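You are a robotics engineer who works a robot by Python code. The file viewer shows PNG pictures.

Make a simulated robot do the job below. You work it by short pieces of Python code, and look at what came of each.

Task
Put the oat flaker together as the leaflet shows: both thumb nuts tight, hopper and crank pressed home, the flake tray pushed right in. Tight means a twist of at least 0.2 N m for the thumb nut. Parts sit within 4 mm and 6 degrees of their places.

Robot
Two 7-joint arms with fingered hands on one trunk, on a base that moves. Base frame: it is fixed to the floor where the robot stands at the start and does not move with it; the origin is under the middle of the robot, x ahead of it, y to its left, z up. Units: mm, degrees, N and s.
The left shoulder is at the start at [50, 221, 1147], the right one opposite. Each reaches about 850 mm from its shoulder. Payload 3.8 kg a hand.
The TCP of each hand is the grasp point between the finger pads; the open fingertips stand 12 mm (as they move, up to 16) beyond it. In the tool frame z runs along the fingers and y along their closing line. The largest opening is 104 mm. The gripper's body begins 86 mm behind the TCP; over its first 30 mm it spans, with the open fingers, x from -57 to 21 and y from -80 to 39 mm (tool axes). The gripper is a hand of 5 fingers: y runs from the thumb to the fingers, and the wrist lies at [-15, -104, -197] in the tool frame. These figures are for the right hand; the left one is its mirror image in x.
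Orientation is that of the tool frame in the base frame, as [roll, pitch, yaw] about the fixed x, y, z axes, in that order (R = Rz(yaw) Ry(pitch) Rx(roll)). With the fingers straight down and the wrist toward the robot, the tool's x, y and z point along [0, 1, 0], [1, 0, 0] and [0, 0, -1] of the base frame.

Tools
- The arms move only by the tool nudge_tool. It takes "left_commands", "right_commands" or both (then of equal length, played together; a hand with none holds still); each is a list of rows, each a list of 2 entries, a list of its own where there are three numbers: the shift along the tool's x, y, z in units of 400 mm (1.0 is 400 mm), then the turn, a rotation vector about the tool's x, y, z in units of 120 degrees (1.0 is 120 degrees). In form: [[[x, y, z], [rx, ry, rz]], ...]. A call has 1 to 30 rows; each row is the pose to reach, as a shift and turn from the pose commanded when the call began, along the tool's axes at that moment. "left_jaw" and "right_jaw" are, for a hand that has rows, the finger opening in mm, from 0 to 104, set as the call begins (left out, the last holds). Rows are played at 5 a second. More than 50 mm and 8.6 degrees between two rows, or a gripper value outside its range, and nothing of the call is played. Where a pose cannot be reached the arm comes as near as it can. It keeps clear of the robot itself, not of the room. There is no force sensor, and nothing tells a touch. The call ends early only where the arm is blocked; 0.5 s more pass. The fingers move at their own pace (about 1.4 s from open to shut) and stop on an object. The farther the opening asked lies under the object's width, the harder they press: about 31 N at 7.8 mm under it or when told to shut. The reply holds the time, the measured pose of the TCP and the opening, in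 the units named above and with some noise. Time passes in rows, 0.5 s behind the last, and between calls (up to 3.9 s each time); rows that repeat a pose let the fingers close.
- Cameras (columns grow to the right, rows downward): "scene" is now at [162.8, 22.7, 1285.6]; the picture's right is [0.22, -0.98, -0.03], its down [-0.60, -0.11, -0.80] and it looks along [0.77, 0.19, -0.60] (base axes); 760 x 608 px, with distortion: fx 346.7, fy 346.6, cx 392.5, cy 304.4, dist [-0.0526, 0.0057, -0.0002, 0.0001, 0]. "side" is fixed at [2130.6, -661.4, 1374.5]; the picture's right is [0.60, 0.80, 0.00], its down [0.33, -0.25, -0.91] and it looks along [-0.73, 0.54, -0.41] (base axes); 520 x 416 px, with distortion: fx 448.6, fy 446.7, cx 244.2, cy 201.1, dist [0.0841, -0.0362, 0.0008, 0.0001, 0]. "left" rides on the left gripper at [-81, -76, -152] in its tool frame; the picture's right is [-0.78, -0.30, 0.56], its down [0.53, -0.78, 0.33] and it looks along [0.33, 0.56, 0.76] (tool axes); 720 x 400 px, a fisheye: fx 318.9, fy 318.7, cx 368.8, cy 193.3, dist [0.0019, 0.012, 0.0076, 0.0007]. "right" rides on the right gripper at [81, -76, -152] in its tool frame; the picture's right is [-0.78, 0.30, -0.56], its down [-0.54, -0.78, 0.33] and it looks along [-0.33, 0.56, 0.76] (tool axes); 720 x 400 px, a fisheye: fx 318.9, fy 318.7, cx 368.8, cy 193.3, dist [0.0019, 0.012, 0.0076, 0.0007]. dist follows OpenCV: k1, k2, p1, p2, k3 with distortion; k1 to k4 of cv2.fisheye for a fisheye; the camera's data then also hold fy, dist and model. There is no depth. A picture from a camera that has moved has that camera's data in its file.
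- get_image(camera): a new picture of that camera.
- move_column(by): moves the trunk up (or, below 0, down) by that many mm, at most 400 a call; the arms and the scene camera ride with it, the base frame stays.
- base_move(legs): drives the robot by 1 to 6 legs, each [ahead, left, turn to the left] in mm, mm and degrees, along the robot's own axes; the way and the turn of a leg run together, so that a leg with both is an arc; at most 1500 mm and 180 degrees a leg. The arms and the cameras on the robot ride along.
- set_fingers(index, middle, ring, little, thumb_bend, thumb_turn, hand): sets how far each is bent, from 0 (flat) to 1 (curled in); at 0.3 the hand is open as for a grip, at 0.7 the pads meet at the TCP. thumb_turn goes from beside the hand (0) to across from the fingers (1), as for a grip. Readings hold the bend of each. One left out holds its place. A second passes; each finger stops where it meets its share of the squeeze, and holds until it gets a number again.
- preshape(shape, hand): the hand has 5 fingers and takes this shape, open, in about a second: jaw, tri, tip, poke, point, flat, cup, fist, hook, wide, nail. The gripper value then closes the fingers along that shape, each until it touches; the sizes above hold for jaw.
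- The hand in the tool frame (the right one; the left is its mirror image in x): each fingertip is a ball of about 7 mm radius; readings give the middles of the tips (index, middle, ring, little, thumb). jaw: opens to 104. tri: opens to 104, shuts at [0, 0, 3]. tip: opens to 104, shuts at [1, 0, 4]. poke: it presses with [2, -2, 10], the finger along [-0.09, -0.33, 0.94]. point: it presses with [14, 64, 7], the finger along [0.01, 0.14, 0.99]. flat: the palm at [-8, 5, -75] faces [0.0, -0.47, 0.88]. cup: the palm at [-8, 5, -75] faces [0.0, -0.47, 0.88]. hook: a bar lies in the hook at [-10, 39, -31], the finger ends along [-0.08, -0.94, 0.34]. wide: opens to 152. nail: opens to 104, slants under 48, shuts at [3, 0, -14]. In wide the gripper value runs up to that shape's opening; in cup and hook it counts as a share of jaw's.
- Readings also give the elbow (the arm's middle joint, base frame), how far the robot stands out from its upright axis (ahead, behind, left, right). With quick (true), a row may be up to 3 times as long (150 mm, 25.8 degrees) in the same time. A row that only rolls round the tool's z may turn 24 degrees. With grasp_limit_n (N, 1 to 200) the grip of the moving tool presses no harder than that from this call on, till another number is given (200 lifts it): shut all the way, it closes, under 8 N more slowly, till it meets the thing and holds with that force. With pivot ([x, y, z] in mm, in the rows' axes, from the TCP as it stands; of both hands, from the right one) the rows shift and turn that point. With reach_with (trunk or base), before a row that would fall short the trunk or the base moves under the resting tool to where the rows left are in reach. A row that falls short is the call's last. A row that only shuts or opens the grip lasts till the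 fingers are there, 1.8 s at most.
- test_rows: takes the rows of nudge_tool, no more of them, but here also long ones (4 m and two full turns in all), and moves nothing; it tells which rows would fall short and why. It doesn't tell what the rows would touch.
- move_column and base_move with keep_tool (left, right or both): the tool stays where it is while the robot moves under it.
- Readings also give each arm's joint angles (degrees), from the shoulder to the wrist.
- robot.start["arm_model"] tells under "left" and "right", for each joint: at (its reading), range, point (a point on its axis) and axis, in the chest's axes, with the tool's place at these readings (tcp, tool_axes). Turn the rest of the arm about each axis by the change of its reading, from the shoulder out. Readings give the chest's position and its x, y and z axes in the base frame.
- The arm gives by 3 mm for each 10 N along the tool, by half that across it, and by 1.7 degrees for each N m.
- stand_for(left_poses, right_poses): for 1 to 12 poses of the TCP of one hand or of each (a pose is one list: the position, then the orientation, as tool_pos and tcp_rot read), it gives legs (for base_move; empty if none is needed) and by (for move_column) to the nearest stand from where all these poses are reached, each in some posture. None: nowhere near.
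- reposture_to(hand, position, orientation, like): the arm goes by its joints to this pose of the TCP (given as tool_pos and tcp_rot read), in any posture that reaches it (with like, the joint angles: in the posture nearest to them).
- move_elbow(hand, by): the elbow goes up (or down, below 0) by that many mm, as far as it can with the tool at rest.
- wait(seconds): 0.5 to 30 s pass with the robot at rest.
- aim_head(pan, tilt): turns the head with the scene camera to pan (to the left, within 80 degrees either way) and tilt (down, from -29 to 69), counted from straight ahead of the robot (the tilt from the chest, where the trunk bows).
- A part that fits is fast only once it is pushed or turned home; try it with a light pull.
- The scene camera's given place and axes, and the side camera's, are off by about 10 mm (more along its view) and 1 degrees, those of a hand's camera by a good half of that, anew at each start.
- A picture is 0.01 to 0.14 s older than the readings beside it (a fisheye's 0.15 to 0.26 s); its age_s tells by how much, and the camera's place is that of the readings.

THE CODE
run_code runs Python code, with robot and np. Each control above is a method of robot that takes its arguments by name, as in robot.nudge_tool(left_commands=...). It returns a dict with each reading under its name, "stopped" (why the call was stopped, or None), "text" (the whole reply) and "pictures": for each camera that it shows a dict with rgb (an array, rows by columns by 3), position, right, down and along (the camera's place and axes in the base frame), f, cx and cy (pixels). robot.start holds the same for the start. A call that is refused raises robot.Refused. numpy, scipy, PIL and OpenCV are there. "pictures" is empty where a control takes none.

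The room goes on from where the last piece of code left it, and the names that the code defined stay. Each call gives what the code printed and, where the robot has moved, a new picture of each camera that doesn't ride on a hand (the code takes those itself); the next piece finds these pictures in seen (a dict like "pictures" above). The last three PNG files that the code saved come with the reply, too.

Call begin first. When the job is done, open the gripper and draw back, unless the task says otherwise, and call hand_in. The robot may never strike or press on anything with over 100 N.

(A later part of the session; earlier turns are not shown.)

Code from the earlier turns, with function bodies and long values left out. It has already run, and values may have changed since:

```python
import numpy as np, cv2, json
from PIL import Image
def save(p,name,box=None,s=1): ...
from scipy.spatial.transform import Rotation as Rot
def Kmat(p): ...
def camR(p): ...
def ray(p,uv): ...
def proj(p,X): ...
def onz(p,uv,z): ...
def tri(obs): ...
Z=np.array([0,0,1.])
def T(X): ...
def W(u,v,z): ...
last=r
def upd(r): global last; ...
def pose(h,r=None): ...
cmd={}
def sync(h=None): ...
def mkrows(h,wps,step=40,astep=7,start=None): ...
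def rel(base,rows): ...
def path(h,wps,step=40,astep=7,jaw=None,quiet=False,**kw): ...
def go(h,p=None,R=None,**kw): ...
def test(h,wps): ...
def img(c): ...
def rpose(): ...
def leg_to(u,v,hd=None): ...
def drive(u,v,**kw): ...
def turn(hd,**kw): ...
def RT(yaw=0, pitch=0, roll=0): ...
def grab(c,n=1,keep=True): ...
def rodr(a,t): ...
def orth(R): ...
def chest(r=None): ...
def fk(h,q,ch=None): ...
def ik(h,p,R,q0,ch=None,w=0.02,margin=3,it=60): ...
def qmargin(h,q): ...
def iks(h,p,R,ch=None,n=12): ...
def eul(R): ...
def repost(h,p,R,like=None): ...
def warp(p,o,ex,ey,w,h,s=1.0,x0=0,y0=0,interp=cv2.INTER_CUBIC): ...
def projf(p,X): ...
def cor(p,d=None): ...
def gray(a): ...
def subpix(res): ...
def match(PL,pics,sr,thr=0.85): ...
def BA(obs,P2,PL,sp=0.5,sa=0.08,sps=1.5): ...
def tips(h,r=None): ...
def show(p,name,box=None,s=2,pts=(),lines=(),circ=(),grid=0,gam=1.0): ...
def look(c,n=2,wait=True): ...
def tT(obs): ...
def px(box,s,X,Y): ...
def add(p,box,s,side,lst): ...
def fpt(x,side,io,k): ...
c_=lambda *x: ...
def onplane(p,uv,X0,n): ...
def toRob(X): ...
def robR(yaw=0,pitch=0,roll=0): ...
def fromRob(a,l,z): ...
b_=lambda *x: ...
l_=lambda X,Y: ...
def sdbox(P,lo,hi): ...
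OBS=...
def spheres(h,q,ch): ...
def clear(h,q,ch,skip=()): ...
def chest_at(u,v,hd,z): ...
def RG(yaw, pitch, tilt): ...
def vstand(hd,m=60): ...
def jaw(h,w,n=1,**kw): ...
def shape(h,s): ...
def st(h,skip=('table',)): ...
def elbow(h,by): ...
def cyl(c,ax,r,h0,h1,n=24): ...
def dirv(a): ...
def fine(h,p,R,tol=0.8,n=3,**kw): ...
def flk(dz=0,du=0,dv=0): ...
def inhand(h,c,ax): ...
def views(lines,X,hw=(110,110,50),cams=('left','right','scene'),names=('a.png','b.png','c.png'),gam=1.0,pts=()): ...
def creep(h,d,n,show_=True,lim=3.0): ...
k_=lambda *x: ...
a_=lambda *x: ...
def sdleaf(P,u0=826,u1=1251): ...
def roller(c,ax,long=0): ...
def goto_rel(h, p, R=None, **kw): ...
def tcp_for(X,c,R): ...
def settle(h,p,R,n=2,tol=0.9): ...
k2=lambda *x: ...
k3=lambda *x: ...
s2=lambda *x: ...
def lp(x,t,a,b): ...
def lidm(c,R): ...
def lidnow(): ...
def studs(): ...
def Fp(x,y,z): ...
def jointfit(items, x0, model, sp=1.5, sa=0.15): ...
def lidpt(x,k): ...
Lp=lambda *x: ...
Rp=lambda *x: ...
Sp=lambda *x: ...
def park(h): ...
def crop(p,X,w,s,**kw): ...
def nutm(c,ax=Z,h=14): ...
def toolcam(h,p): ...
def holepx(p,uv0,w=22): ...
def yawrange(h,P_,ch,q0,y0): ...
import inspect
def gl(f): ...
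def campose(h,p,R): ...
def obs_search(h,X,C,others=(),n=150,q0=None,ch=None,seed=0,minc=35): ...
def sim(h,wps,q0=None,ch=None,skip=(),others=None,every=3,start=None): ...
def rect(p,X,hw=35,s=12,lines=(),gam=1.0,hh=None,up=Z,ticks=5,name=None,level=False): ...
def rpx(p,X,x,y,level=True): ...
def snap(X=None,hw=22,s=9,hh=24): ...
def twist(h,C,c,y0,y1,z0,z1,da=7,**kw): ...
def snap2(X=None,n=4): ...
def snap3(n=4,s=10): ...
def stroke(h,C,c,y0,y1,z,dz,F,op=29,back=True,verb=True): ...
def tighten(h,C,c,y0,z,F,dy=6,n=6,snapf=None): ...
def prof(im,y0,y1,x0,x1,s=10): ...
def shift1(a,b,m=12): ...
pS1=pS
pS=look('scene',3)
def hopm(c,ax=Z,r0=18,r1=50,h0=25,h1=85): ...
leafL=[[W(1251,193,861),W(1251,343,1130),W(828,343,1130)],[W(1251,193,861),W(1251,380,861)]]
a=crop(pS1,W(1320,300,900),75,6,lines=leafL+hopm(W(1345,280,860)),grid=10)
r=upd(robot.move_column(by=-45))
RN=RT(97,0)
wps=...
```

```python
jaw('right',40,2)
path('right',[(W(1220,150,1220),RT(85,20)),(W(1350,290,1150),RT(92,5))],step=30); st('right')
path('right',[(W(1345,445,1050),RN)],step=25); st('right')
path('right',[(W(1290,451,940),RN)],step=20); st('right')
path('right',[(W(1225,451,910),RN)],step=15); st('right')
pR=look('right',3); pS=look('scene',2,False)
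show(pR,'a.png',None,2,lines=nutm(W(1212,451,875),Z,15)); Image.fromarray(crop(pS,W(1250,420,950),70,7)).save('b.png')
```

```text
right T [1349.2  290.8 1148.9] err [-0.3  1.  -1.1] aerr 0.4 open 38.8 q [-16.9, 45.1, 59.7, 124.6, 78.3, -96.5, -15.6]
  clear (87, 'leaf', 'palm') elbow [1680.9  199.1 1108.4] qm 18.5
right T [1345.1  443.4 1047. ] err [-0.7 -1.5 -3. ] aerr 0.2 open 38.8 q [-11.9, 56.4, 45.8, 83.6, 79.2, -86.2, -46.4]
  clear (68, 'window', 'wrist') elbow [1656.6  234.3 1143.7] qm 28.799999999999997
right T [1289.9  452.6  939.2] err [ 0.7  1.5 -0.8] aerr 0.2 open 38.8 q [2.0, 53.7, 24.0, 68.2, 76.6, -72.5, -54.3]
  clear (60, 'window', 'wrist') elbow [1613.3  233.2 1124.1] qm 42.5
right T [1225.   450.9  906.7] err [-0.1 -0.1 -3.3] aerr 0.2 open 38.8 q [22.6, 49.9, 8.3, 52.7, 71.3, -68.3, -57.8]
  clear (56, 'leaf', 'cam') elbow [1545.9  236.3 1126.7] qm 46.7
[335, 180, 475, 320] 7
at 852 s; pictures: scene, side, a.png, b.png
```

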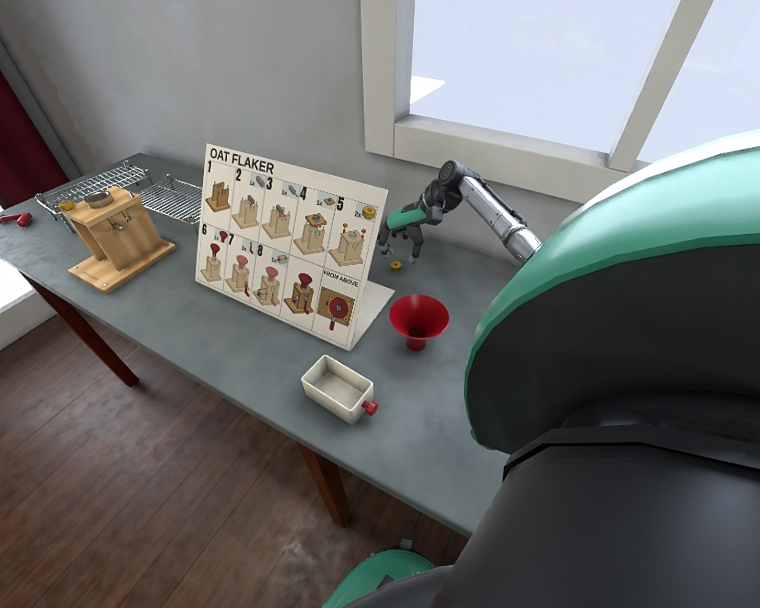

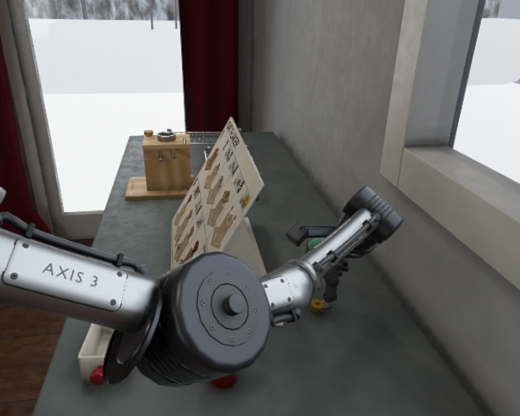

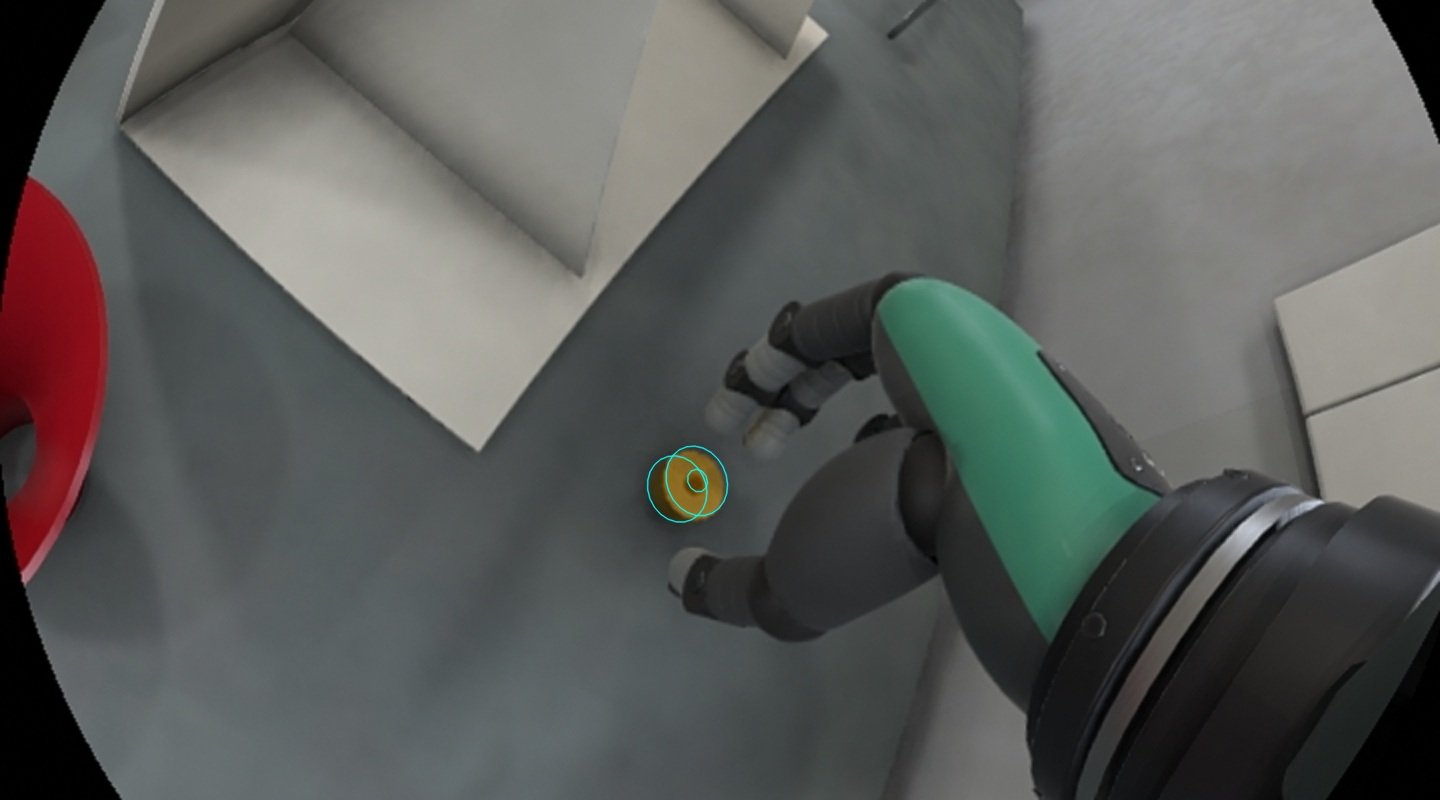

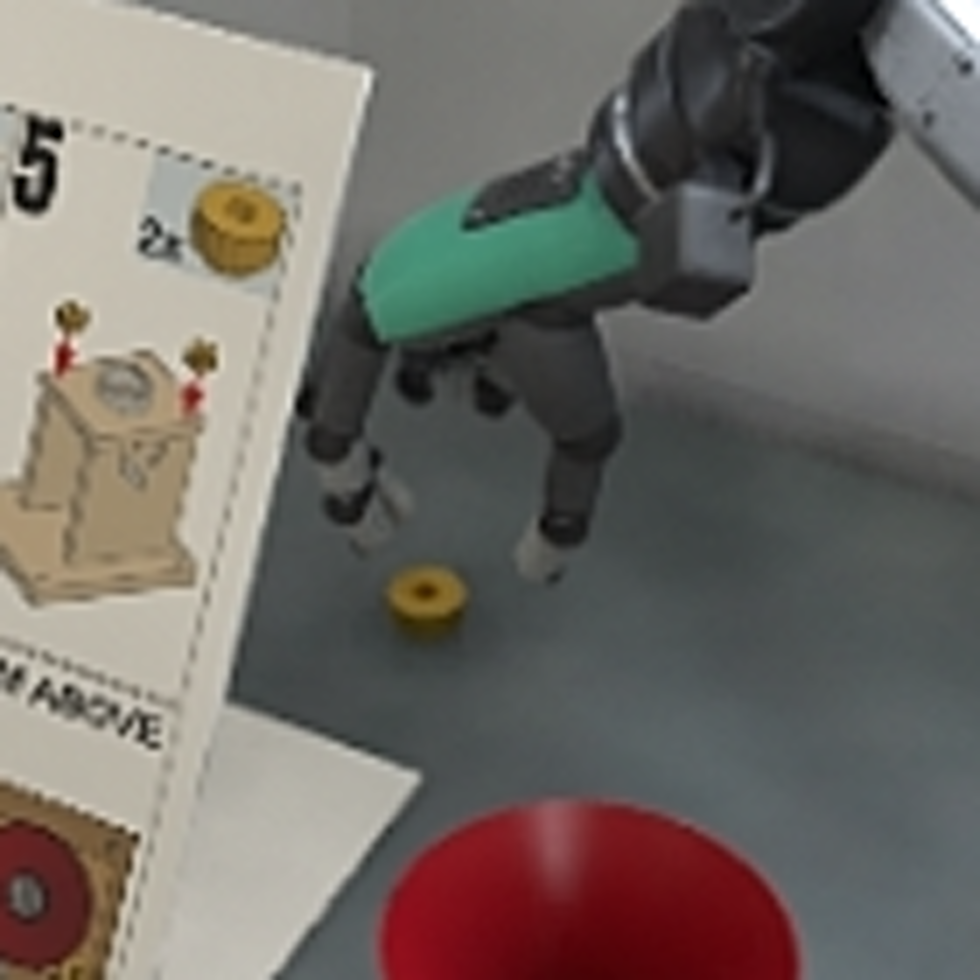

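```python
go('right',W(1213,450.5,892),RN,step=8)
pR=look('right',4); pS=look('scene',3,False)
hp=holepx(pR,projf(pR,W(1213,450.5,875.3))[0]); print(hp)
box=(320,210,390,280)
show(pR,'a.png',box,12,lines=nutm(W(1213,450.5,875.3),Z,10.3),grid=10)
if hp:
    X=onz(pR,hp,875.3); p,R=pose('right'); print(T(X),R.T@(X-p))
print(last['right_fingertips'])
Image.fromarray(crop(pS,W(1213,450,880),25,16,pts=tips('right')[[0,1,4]],lines=nutm(W(1213,450.5,875.3),Z,10.3)[:1])).save('b.png')
```

```text
right T [1212.   449.7  888.5] err [-1.3 -0.2 -3.5] aerr 0.2 open 38.8 q [27.3, 47.7, 5.7, 46.7, 69.9, -66.5, -60.7]
(np.float64(352.6476737338045), np.float64(252.73284746760896))
[1214.7  451.2  875.3] [-1.3 -2.  13.6]
[[9.2, 27.2, 4.1], [-8.5, 26.8, 3.9], [-24.8, -6.2, -55.2], [-36.3, -7.9, -62.2], [0.3, -28.3, 3.0]]
[370, 237, 420, 287] 16
at 853 s; pictures: scene, side, a.png, b.png
```

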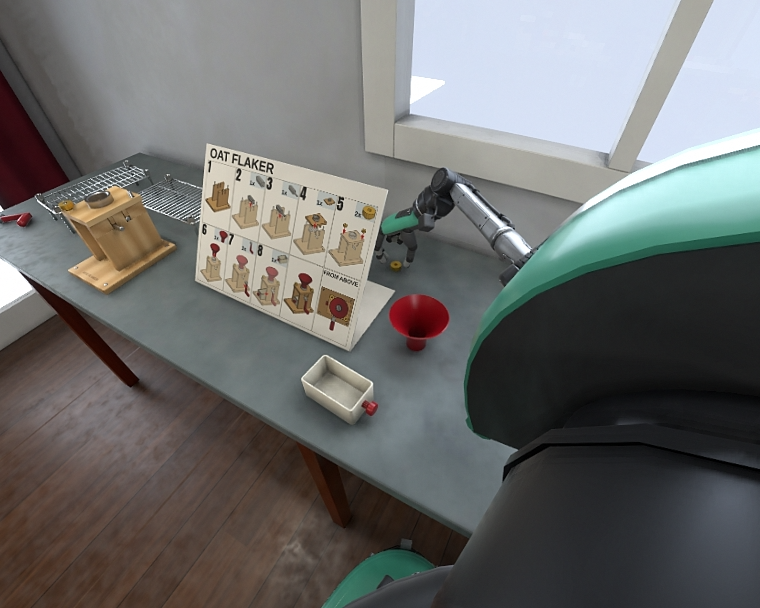

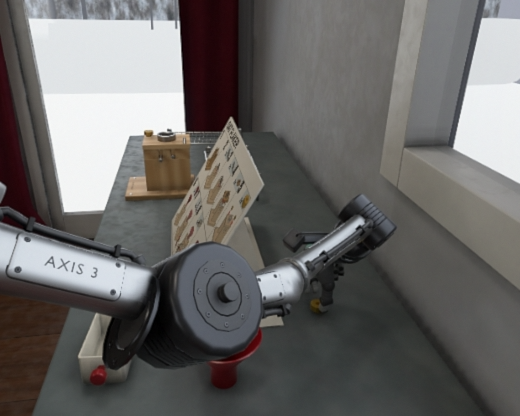

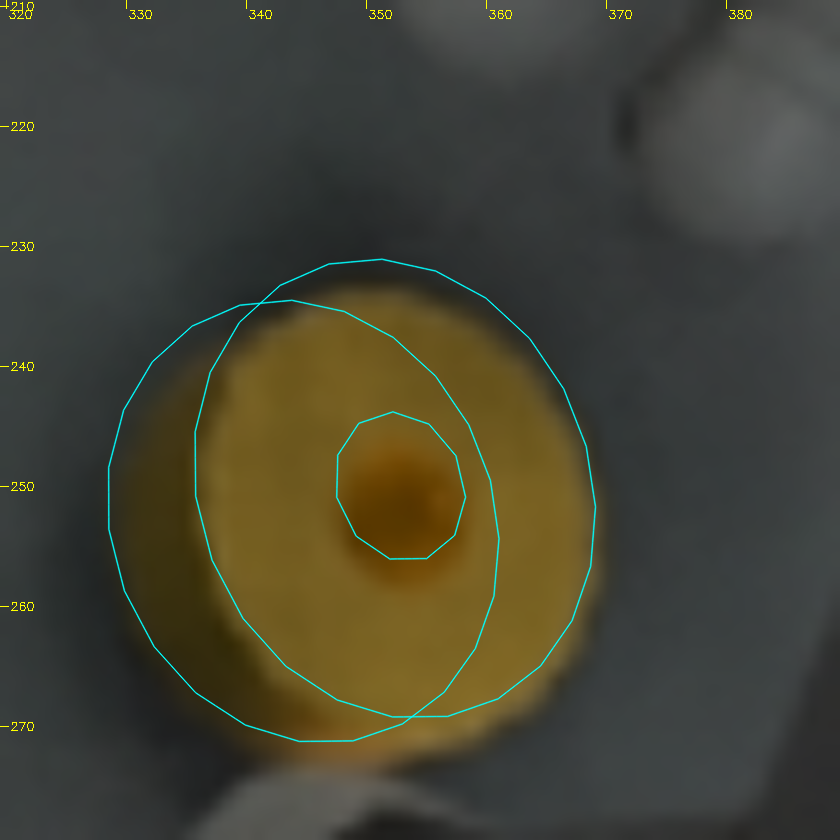

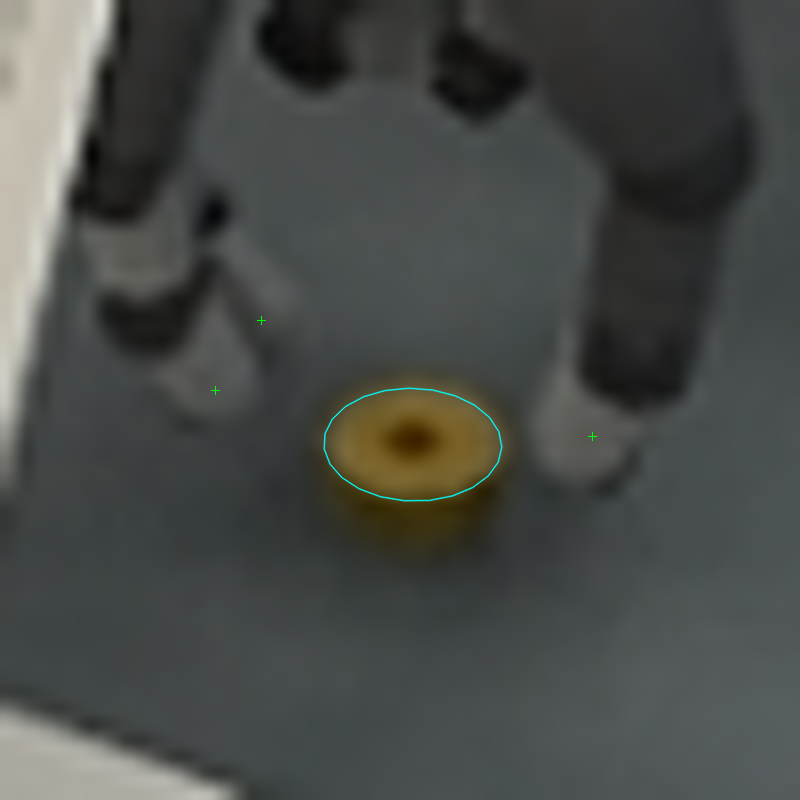

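```python
go('right',cmd['right'][0]+RN@np.array([-1.8,-1.5,0]),None,step=4,quiet=True)
go('right',cmd['right'][0]-15.3*Z,None,step=5)
pR=look('right',4); tc=toolcam('right',pR)
want=projf(tc,[0.5,-0.5,-2])[0]; hp=holepx(pR,want); print(want,hp,T(cmd['right'][0]),T(pose('right')[0]))
show(pR,'a.png',(315,195,415,295),9,grid=10)
pS=look('scene',3,False); Image.fromarray(crop(pS,W(1213,450,880),25,16,pts=tips('right')[[0,1,4]])).save('b.png')
```

```text
right T [1212.8  453.   874.8] err [-1.   1.1 -1.9] aerr 0.2 open 38.8 q [29.1, 46.7, 5.2, 42.8, 69.7, -65.3, -63.5]
[364.  243.9] (np.float64(362.40461142322096), np.float64(246.6935861423221)) [1214.3  452.5  876.7] [1212.8  452.9  874.7]
[370, 237, 420, 287] 16
at 856 s; pictures: scene, side, a.png, b.png
```

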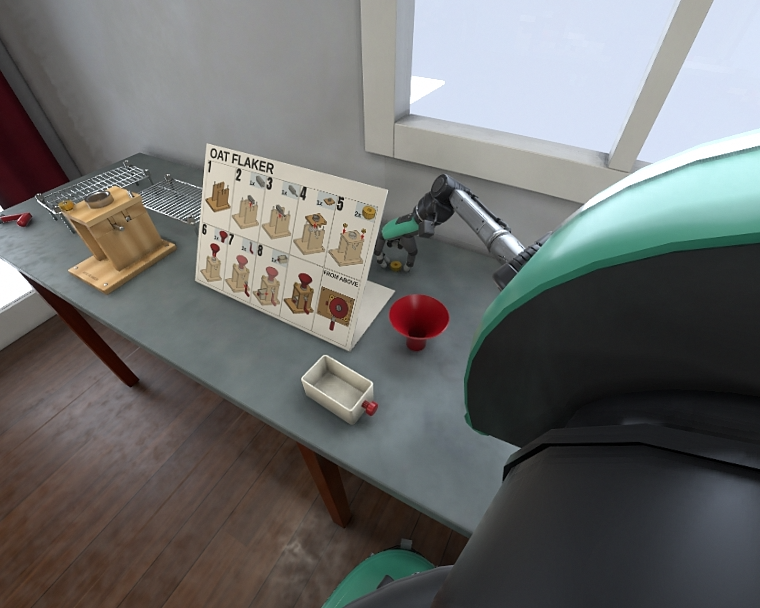

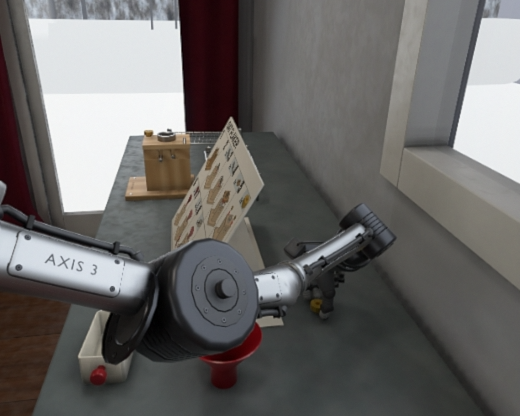

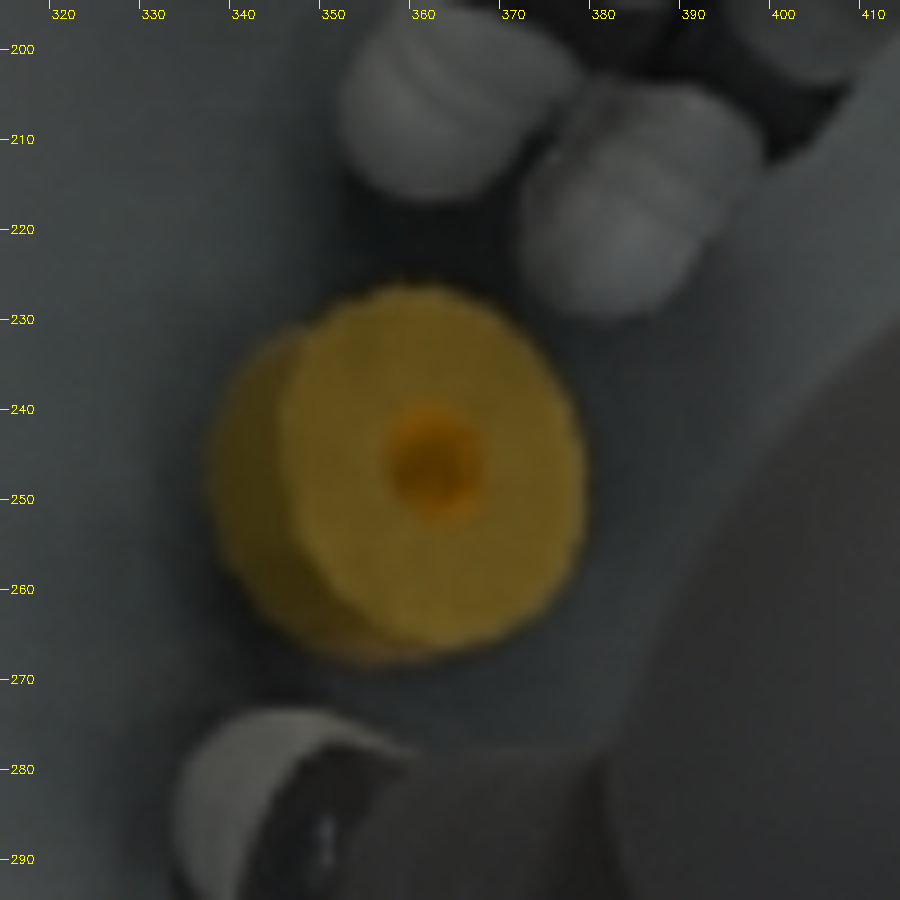

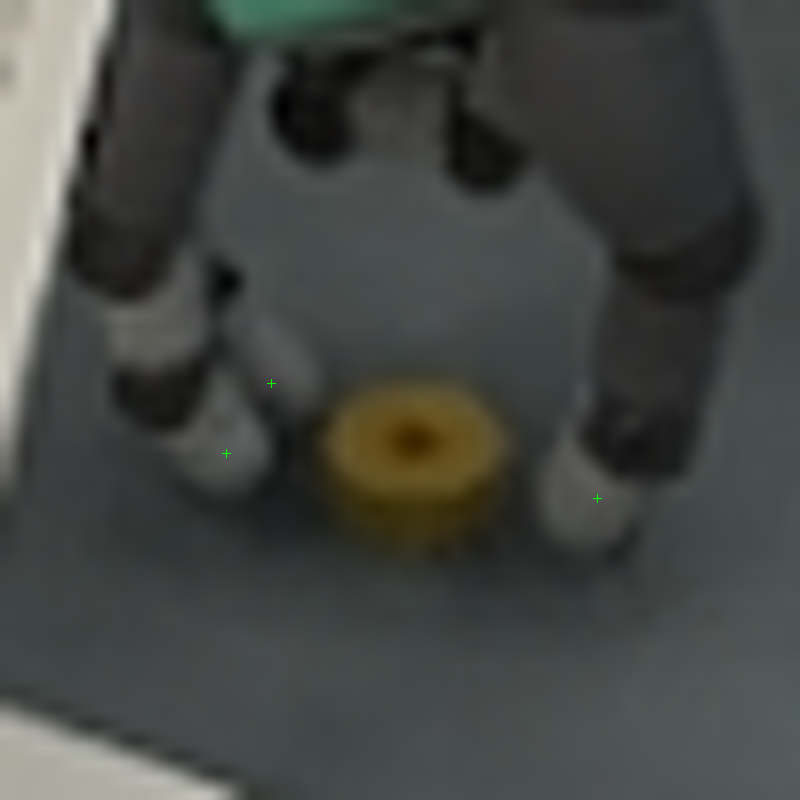

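```python
go('right',cmd['right'][0]+RN@np.array([0,-1.2,1.7]),None,step=2)
pR=look('right',3); h0=holepx(pR,want); print('before',h0)
jaw('right',0,9,grasp_limit_n=6); print(last['right_opening'],last['right_fingertips'])
pR1=look('right',3); print('closed',holepx(pR1,want))
go('right',cmd['right'][0]+15*Z,None,step=4)
pR2=look('right',3); print('lifted',holepx(pR2,want),last['right_opening'])
upd(robot.wait(seconds=3)); pR3=look('right',3); print('later',holepx(pR3,want),last['right_opening'],last['right_fingertips'])
Image.fromarray(np.hstack([show(p,None,(325,205,405,285),6,grid=10,gam=0.7) for p in (pR1,pR2,pR3)])).save('a.png')
```

```text
right T [1214.4  452.1  872.9] err [-1.2  0.1 -2.1] aerr 0.2 open 38.8 q [29.1, 46.7, 5.2, 42.3, 69.8, -65.2, -64.0]
before (np.float64(363.5488991295443), np.float64(243.23835125448028))
17.6 [[8.8, 17.6, 3.9], [-8.0, 17.3, 3.7], [-24.3, -5.2, -64.0], [-36.8, -6.0, -69.3], [0.9, -16.5, 3.4]]
closed (np.float64(364.9891902515723), np.float64(242.99095911949686))
right T [1214.6  451.2  889.2] err [-1.4 -0.8 -0.8] aerr 0.2 open 17.9 q [27.4, 47.8, 6.0, 46.1, 69.9, -66.6, -61.4]
lifted (np.float64(364.50053304904054), np.float64(243.77071276271704)) 18.3
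later (np.float64(364.5088752748979), np.float64(243.77748978950675)) 18.3 [[8.8, 17.6, 3.9], [-8.6, 15.6, 4.2], [-24.4, -4.2, -65.1], [-37.5, -6.7, -70.9], [0.2, -16.6, 3.0]]
at 865 s; pictures: scene, side, a.png
```

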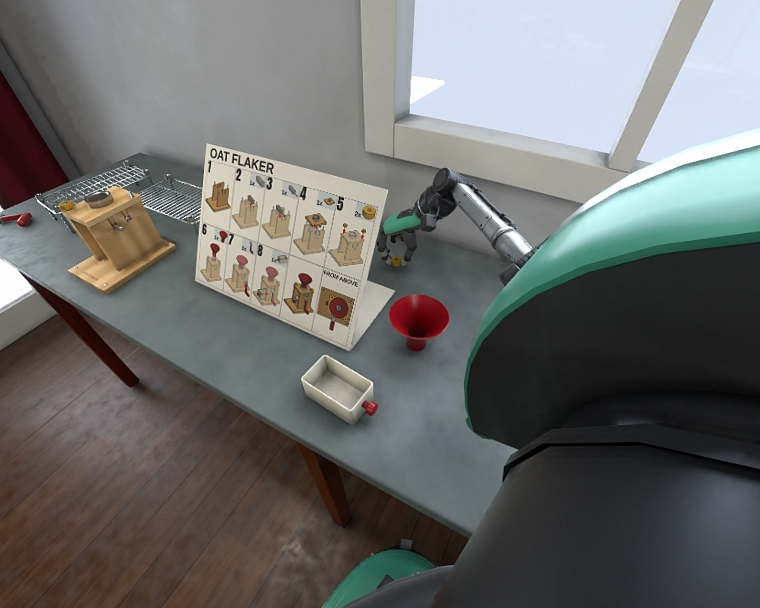

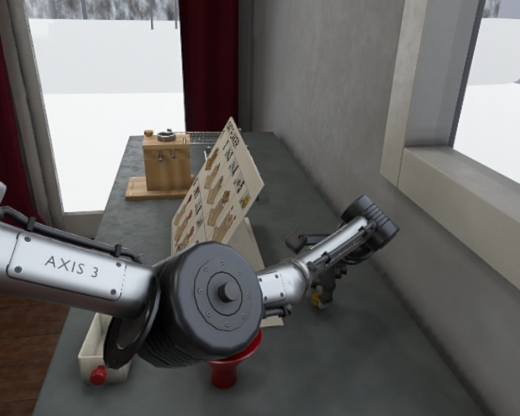

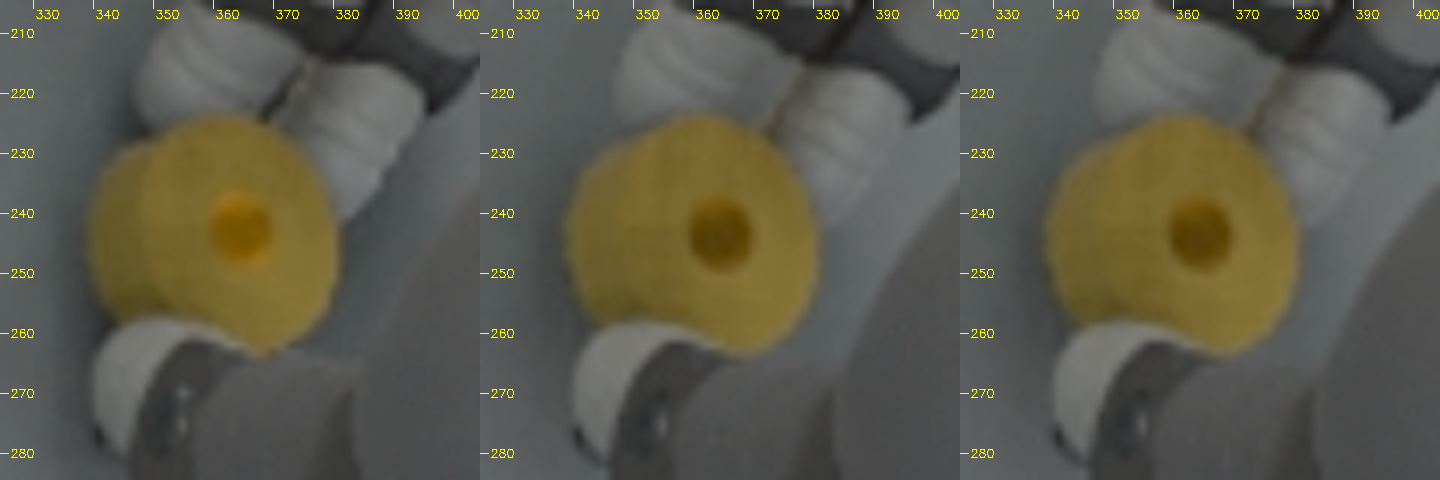

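```python
path('right',[(W(1230,451,912),RN),(W(1290,451,940),RN)],step=12); st('right')
path('right',[(W(1345,445,1050),RN)],step=15); st('right')
wps=[(W(1350,300,1090),RT(90,0)),(W(1280,150,1100),RT(85,0)),(W(1150,110,1100),RT(70,0))]
q=sim('right',wps,every=3,skip=('table',))
P_=W(1150,110,1100)
for (u,v,hd) in [(1558,-229,77),(1560,-320,77),(1560,-410,77)]:
    ch=chest_at(u,v,hd,1291); q,er=ik('right',P_,RT(70,0),q,ch); print(u,v,hd,q.round(),round(er,1),clear('right',q,ch,('table',)))
P_=W(720,110,1100)
for (u,v,hd) in [(1130,-410,77),(900,-410,60),(800,-410,40),(700,-410,20),(600,-410,0),(510,-330,0),(510,-260,0)]:
    ch=chest_at(u,v,hd,1291); q,er=ik('right',P_,RT(70,0),q,ch); print(u,v,hd,q.round(),round(er,1),clear('right',q,ch,('table',)))
pR=look('right',2); print(holepx(pR,want),last['right_opening'])
```

```text
right T [1288.6  451.1  939.7] err [-1.2  0.8 -0.3] aerr 0.2 open 18.3 q [1.6, 54.5, 22.9, 68.2, 77.8, -71.5, -54.0]
  clear (62, 'window', 'wrist') elbow [1613.4  233.9 1129.7] qm 43.5
right T [1345.1  447.  1049.5] err [ 1.   1.7 -0.5] aerr 0.1 open 18.3 q [-12.0, 57.1, 45.6, 82.9, 79.8, -85.8, -46.7]
  clear (66, 'window', 'wrist') elbow [1658.4  239.5 1151.6] qm 29.200000000000003
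0 [1346.  421. 1057.] [-15.  54.  49.  91.  78. -87. -41.] 0.0 (80, 'leaf', 'palm')  elb [1667.  230. 1136.]
3 [1348.  348. 1077.] [-20.  46.  54. 111.  74. -90. -27.] 0.0 (46, 'leaf', 'palm')  elb [1687.  204. 1112.]
6 [1338.  275. 1092.] [-22.  43.  52. 127.  70. -91. -12.] 0.0 (53, 'leaf', 'palm')  elb [1695.  190. 1101.]
9 [1303.  200. 1097.] [-19.  47.  40. 137.  63. -90.   6.] 0.0 (91, 'leaf', 'palm')  elb [1680.  203. 1107.]
11 [1280.  150. 1100.] [ -9.  51.  26. 140.  58. -92.  19.] 5.7 (99, 'rack3', 'elbow')  elb [1645.  220. 1114.]
12 [1254.  142. 1100.] [ -2.  54.  17. 139.  53. -91.  26.] 0.0 (108, 'rack3', 'elbow')  elb [1624.  230. 1122.]
15 [1176.  118. 1100.] [ 25.  47. -12. 128.  38. -98.  38.] 0.0 (140, 'rack3', 'elbow')  elb [1528.  220. 1115.]
16 [1150.  110. 1100.] [  31.   43.  -18.  123.   34. -100.   40.] 0.0 (123, 'hopper', 'elbow')  elb [1499.  208. 1113.]
1558 -229 77 [  32.   42.  -18.  123.   34. -100.   39.] 0.0 (123, 'hopper', 'elbow')
1560 -320 77 [ 27.  48.  -8. 114.  41. -92.  28.] 0.0 (163, 'leaf', 'palm')
1560 -410 77 [ 27.  52.  -2. 102.  46. -86.  16.] 0.0 (163, 'leaf', 'palm')
1130 -410 77 [ 27.  52.  -2. 102.  46. -86.  16.] 0.0 (109, 'flaker', 'palm')
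900 -410 60 [  5.  47.  20. 124.  56. -93.   5.] 0.0 (109, 'flaker', 'palm')
800 -410 40 [ 21.  42.   2. 119.  59. -94.  -5.] 0.0 (109, 'flaker', 'palm')
700 -410 20 [ 35.  34. -11. 108.  62. -96. -19.] 0.0 (109, 'flaker', 'palm')
600 -410 0 [ 48.  22. -21.  90.  65. -97. -35.] 0.0 (109, 'flaker', 'palm')
510 -330 0 [  32.   34.   -6.  109.   73. -104.  -36.] 0.0 (109, 'flaker', 'palm')
510 -260 0 [  19.   35.    4.  124.   77. -107.  -31.] 0.0 (109, 'flaker', 'palm')
None 18.3
at 870 s; pictures: scene, side
```

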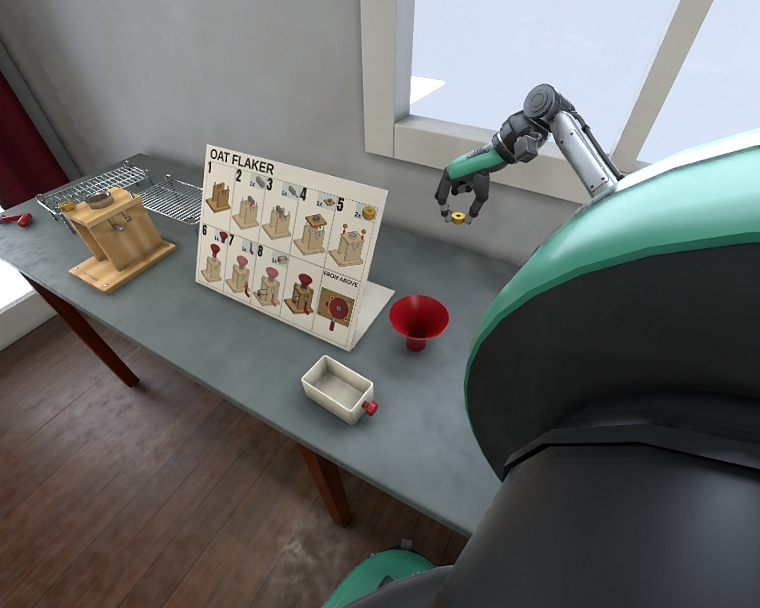

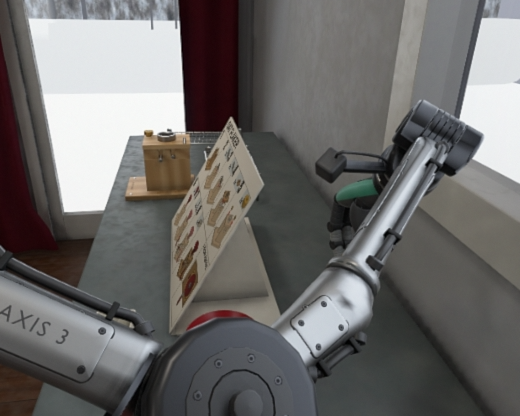

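```python
path('right',[(W(1355,300,1090),RT(90,0))],step=15); st('right')
r=drive(1560,-410); print(r['stopped'],T(pose('right')[0]),last['right_opening'])
path('right',[(W(1280,115,1100),RT(82,0)),(W(1150,110,1100),RT(70,0))],step=15); st('right')
r=drive(1150,-410); print(r['stopped'],T(pose('right')[0]),last['right_opening'],T(pose('left')[0]))
pR=look('right',2); print(holepx(pR,want),last['right_opening']); show(pR,'a.png',None,2)
```

```text
right T [1353.5  300.8 1089.3] err [-0.9  1.4 -0.7] aerr 0.4 open 18.3 q [-22.7, 42.8, 55.6, 122.9, 72.7, -92.2, -17.7]
  clear (56, 'leaf', 'palm') elbow [1698.5  190.2 1104.1] qm 21.099999999999994
robot [1559.2 -404.9] 139.1
None [1354.6  122.2 1088.4] 18.3
right T [1150.3  107.4 1099.8] err [-0.9 -2.4 -0.2] aerr 0.1 open 17.0 q [27.3, 63.9, -9.5, 102.9, 55.0, -78.2, 23.1]
  clear (166, 'leaf', 'palm') elbow [1562.9   84.2 1183.1] qm 36.8
robot [1154.5 -411.8] 138.9
None [ 743.8  101.  1100.1] 18.1 [ 628.9 -517.5 1209.5]
None 18.1
at 882 s; pictures: scene, side, a.png
```

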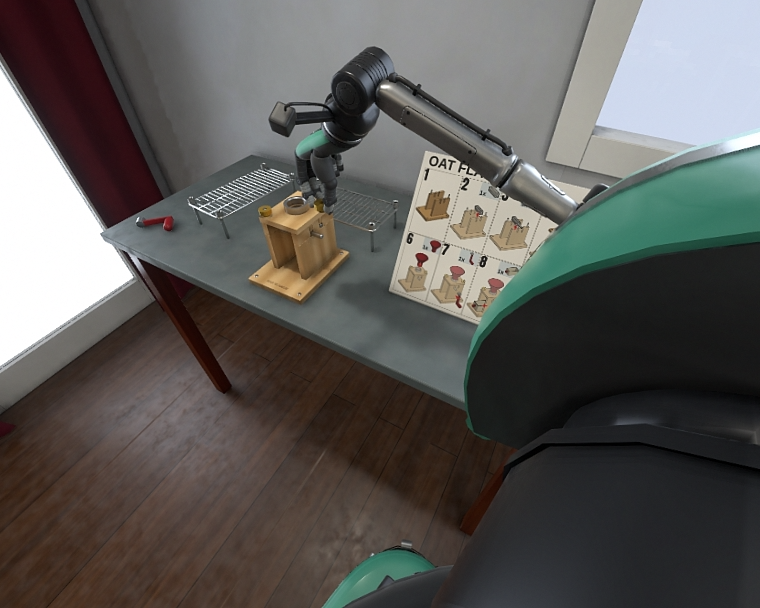

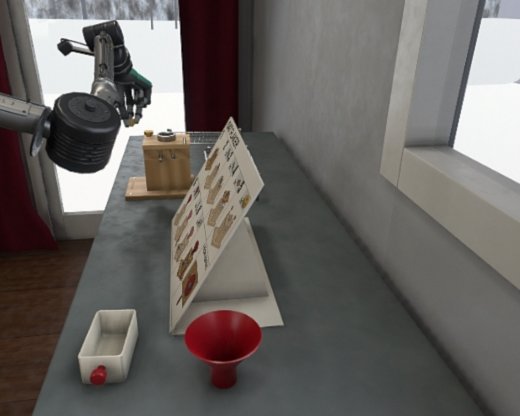

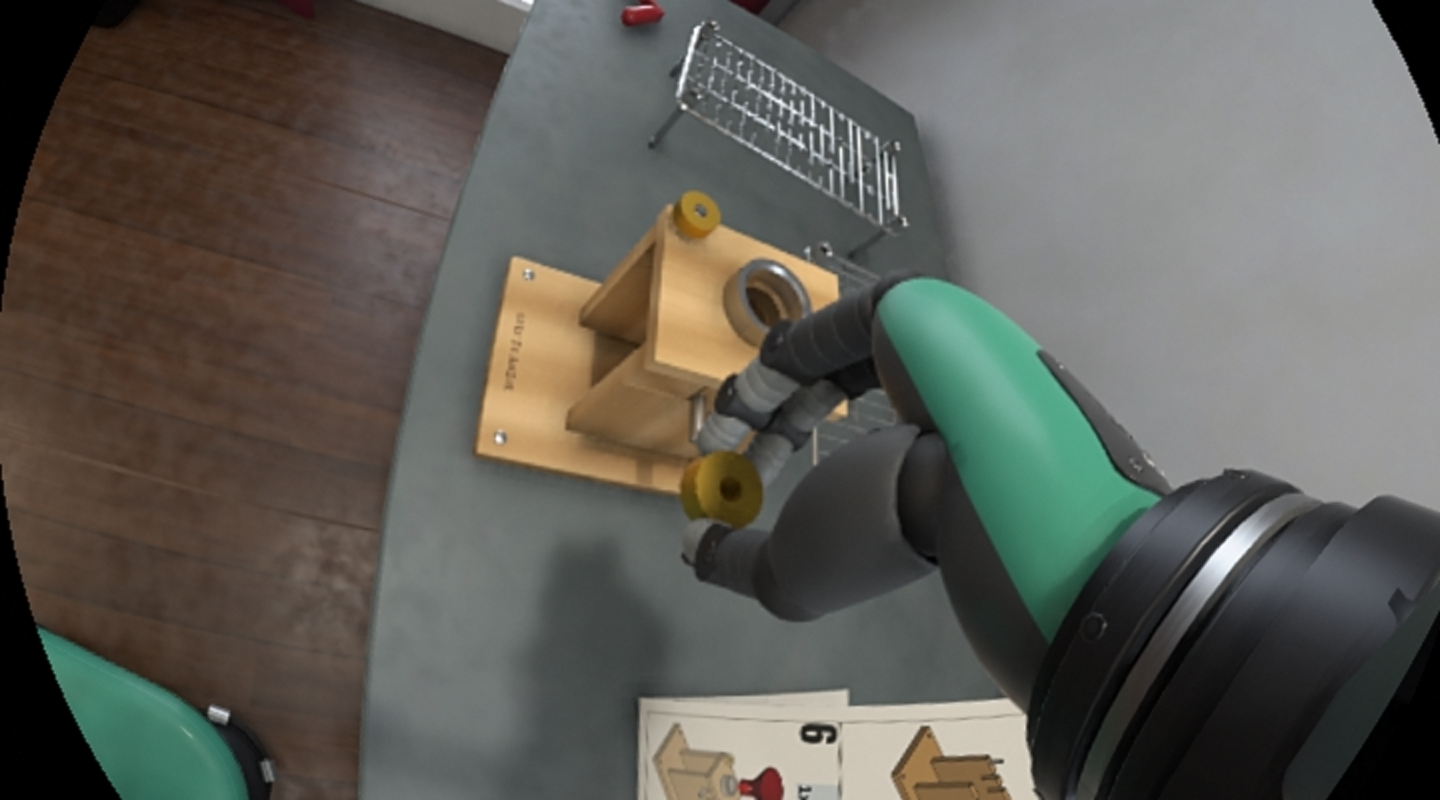

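```python
def rp(r,h='right'): print(r['stopped'],T(pose(h)[0]),last[h+'_opening'],last[h+'_joint angles'])
rp(drive(930,-420,keep_tool='right')); rp(turn(61.1+45,keep_tool='right'))
rp(drive(700,-410,keep_tool='right')); rp(turn(61.1,keep_tool='right'))
upd(robot.aim_head(pan=0,tilt=35))
S2=Fp(40,50,1026)
for (u,v,z) in [(505,-260,1291),(560,-260,1291),(560,-260,1335),(620,-260,1335)]:
    q=np.array(last['right_joint angles']); ch=chest_at(u,v,0,z); print(u,v,z)
    for y in (110,80,50,20,-10,-30):
        q,er=ik('right',S2,RT(y,0),q,ch,margin=5); print('  ',y,q.round(),round(er,1),clear('right',q,ch,('table','flaker')))
```

```text
robot [ 925.5 -424.6] 139.0
None [ 740.2  102.  1101.4] 18.1 [-27.0, 38.7, 60.1, 132.9, 62.3, -93.0, 1.7]
robot [ 925.2 -421.5] 105.9
None [ 740.2  101.4 1101.6] 18.1 [39.9, 53.0, -24.9, 110.8, 61.5, -80.2, 9.2]
robot [ 702.6 -418.4] 105.5
None [ 742.9   95.6 1101.3] 18.1 [-23.5, 50.5, 47.9, 129.2, 79.0, -87.4, -14.2]
robot [ 699.5 -414.4] 94.2
None [ 738.5   96.9 1101.8] 18.2 [-4.8, 72.3, 16.6, 121.7, 86.1, -70.7, -10.6]
505 -260 1291
   110 [  50.   25.  -29.   76.   79. -106.  -77.] 0.0 (83, 'leaf', 'wrist')
   80 [ 38.  28. -22.  92.  70. -94. -49.] 0.0 (108, 'leaf', 'wrist')
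   50 [ 29.  27. -17. 106.  52. -87. -20.] 0.0 (111, 'rack1', 'palm')
   20 [ 24.  22. -18. 115.  27. -90.   9.] 0.0 (111, 'rack1', 'palm')
   -10 [  24.   16.  -23.  116.    3. -100.   35.] 0.0 (113, 'rack1', 'palm')
   -30 [  27.   10.  -27.  112.  -11. -108.   50.] 0.0 (115, 'rack1', 'palm')
560 -260 1291
   110 [  51.   19.  -32.   76.   77. -103.  -73.] 0.0 (83, 'leaf', 'wrist')
   80 [ 40.  22. -26.  92.  66. -92. -44.] 0.0 (108, 'leaf', 'wrist')
   50 [ 32.  21. -23. 106.  46. -87. -15.] 0.0 (111, 'rack1', 'palm')
   20 [ 27.  17. -25. 113.  21. -91.  14.] 0.0 (111, 'rack1', 'palm')
   -10 [  28.   10.  -30.  112.   -2. -101.   39.] 0.0 (113, 'rack1', 'palm')
   -30 [  30.    4.  -32.  107.  -15. -110.   53.] 0.0 (115, 'rack1', 'palm')
560 -260 1335
   110 [  47.   18.  -33.   72.   74. -100.  -77.] 0.0 (83, 'leaf', 'wrist')
   80 [ 36.  22. -26.  89.  64. -88. -49.] 0.0 (108, 'leaf', 'wrist')
   50 [ 26.  20. -23. 102.  43. -82. -19.] 0.0 (111, 'rack1', 'palm')
   20 [ 21.  14. -23. 110.  17. -85.  10.] 0.0 (111, 'rack1', 'palm')
   -10 [ 20.   7. -28. 109.  -7. -94.  36.] 0.0 (113, 'rack1', 'palm')
   -30 [  22.    1.  -29.  104.  -21. -102.   51.] 0.0 (115, 'rack1', 'palm')
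620 -260 1335
   110 [ 49.  12. -36.  69.  71. -97. -74.] 0.0 (83, 'leaf', 'wrist')
   80 [ 38.  15. -31.  87.  59. -86. -44.] 0.0 (108, 'leaf', 'wrist')
   50 [ 29.  13. -28. 100.  37. -82. -14.] 0.0 (111, 'rack1', 'palm')
   20 [ 24.   8. -30. 106.  11. -85.  14.] 0.0 (111, 'rack1', 'palm')
   -10 [ 24.   0. -34. 103. -12. -95.  40.] 0.0 (113, 'rack1', 'palm')
   -30 [  26.   -6.  -35.   97.  -24. -103.   56.] 0.0 (115, 'rack1', 'palm')
at 901 s; pictures: scene, side
```

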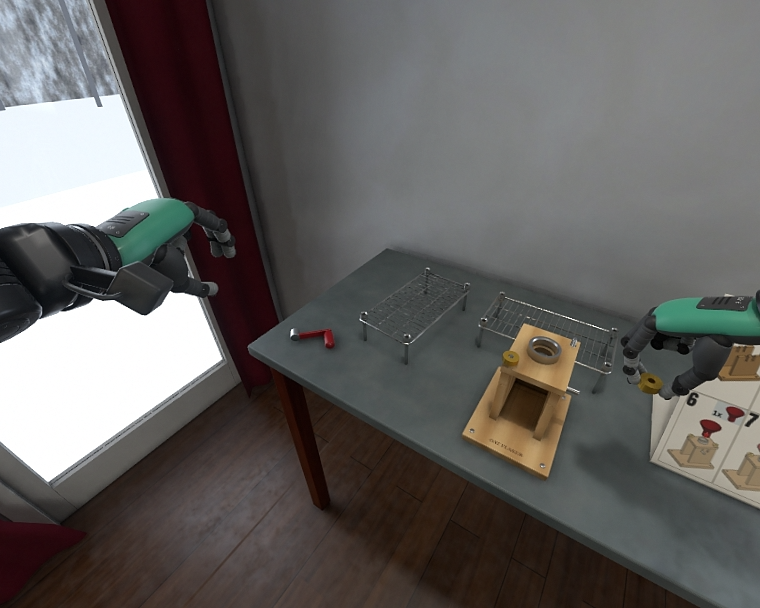

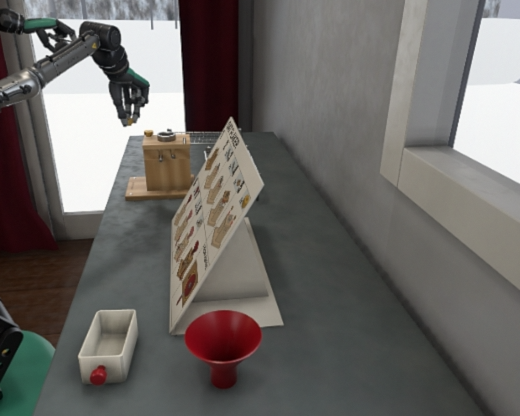

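```python
pR=look('right',2); show(pR,'a.png',(315,195,415,295),8,grid=10); print(T(last['right_elbow']),Rot.from_matrix(pose('right')[1]@RT(70,0).T).as_rotvec(degrees=True))
path('right',[(W(730,130,1100),RT(55,0))],step=15,astep=4); st('right')
r=turn(75,keep_tool='right'); rp(r); print(r['text'][:400])
```

```text
[1101.1 -111.3 1205. ] [ 0.4  0.  -0.1]
right T [ 729.6  129.3 1098.4] err [-0.7 -0.4 -1.6] aerr 0.3 open 18.2 q [6.2, 79.6, 1.3, 119.4, 79.1, -63.6, 7.6]
  clear (114, 'flaker', 'palm') elbow [1098.7  -94.6 1237.7] qm 24.599999999999994
robot [ 696.1 -418.5] 74.9
None [ 731.6  129.1 1098.4] 18.2 [49.5, 42.1, -34.0, 102.7, 64.2, -80.8, -2.3]
time_s: 906.8
left_tool_pos: [735.6, -143.6, 1211.8]
left_tcp_rot: [144.8, 0.2, 155.2]
left_opening: 34.3
left_shape: tri
left_bend: [0.57, 0.57, 0.95, 0.96, 0.57, 1.0]
left_fingertips: [[-8.0, 23.5, 4.3], [9.1, 23.6, 3.4], [25.5, -6.7, -55.3], [36.2, -9.4, -62.3], [-0.1, -25.1, 3.2]]
left_joint angles: [28.2, 71.3, -18.3, 137.2, 33.0, -56.5, 52.1]
left_elbow: [355.0, -457.3, 1207.3]
right_tool_po
at 907 s; pictures: scene, side, a.png
```

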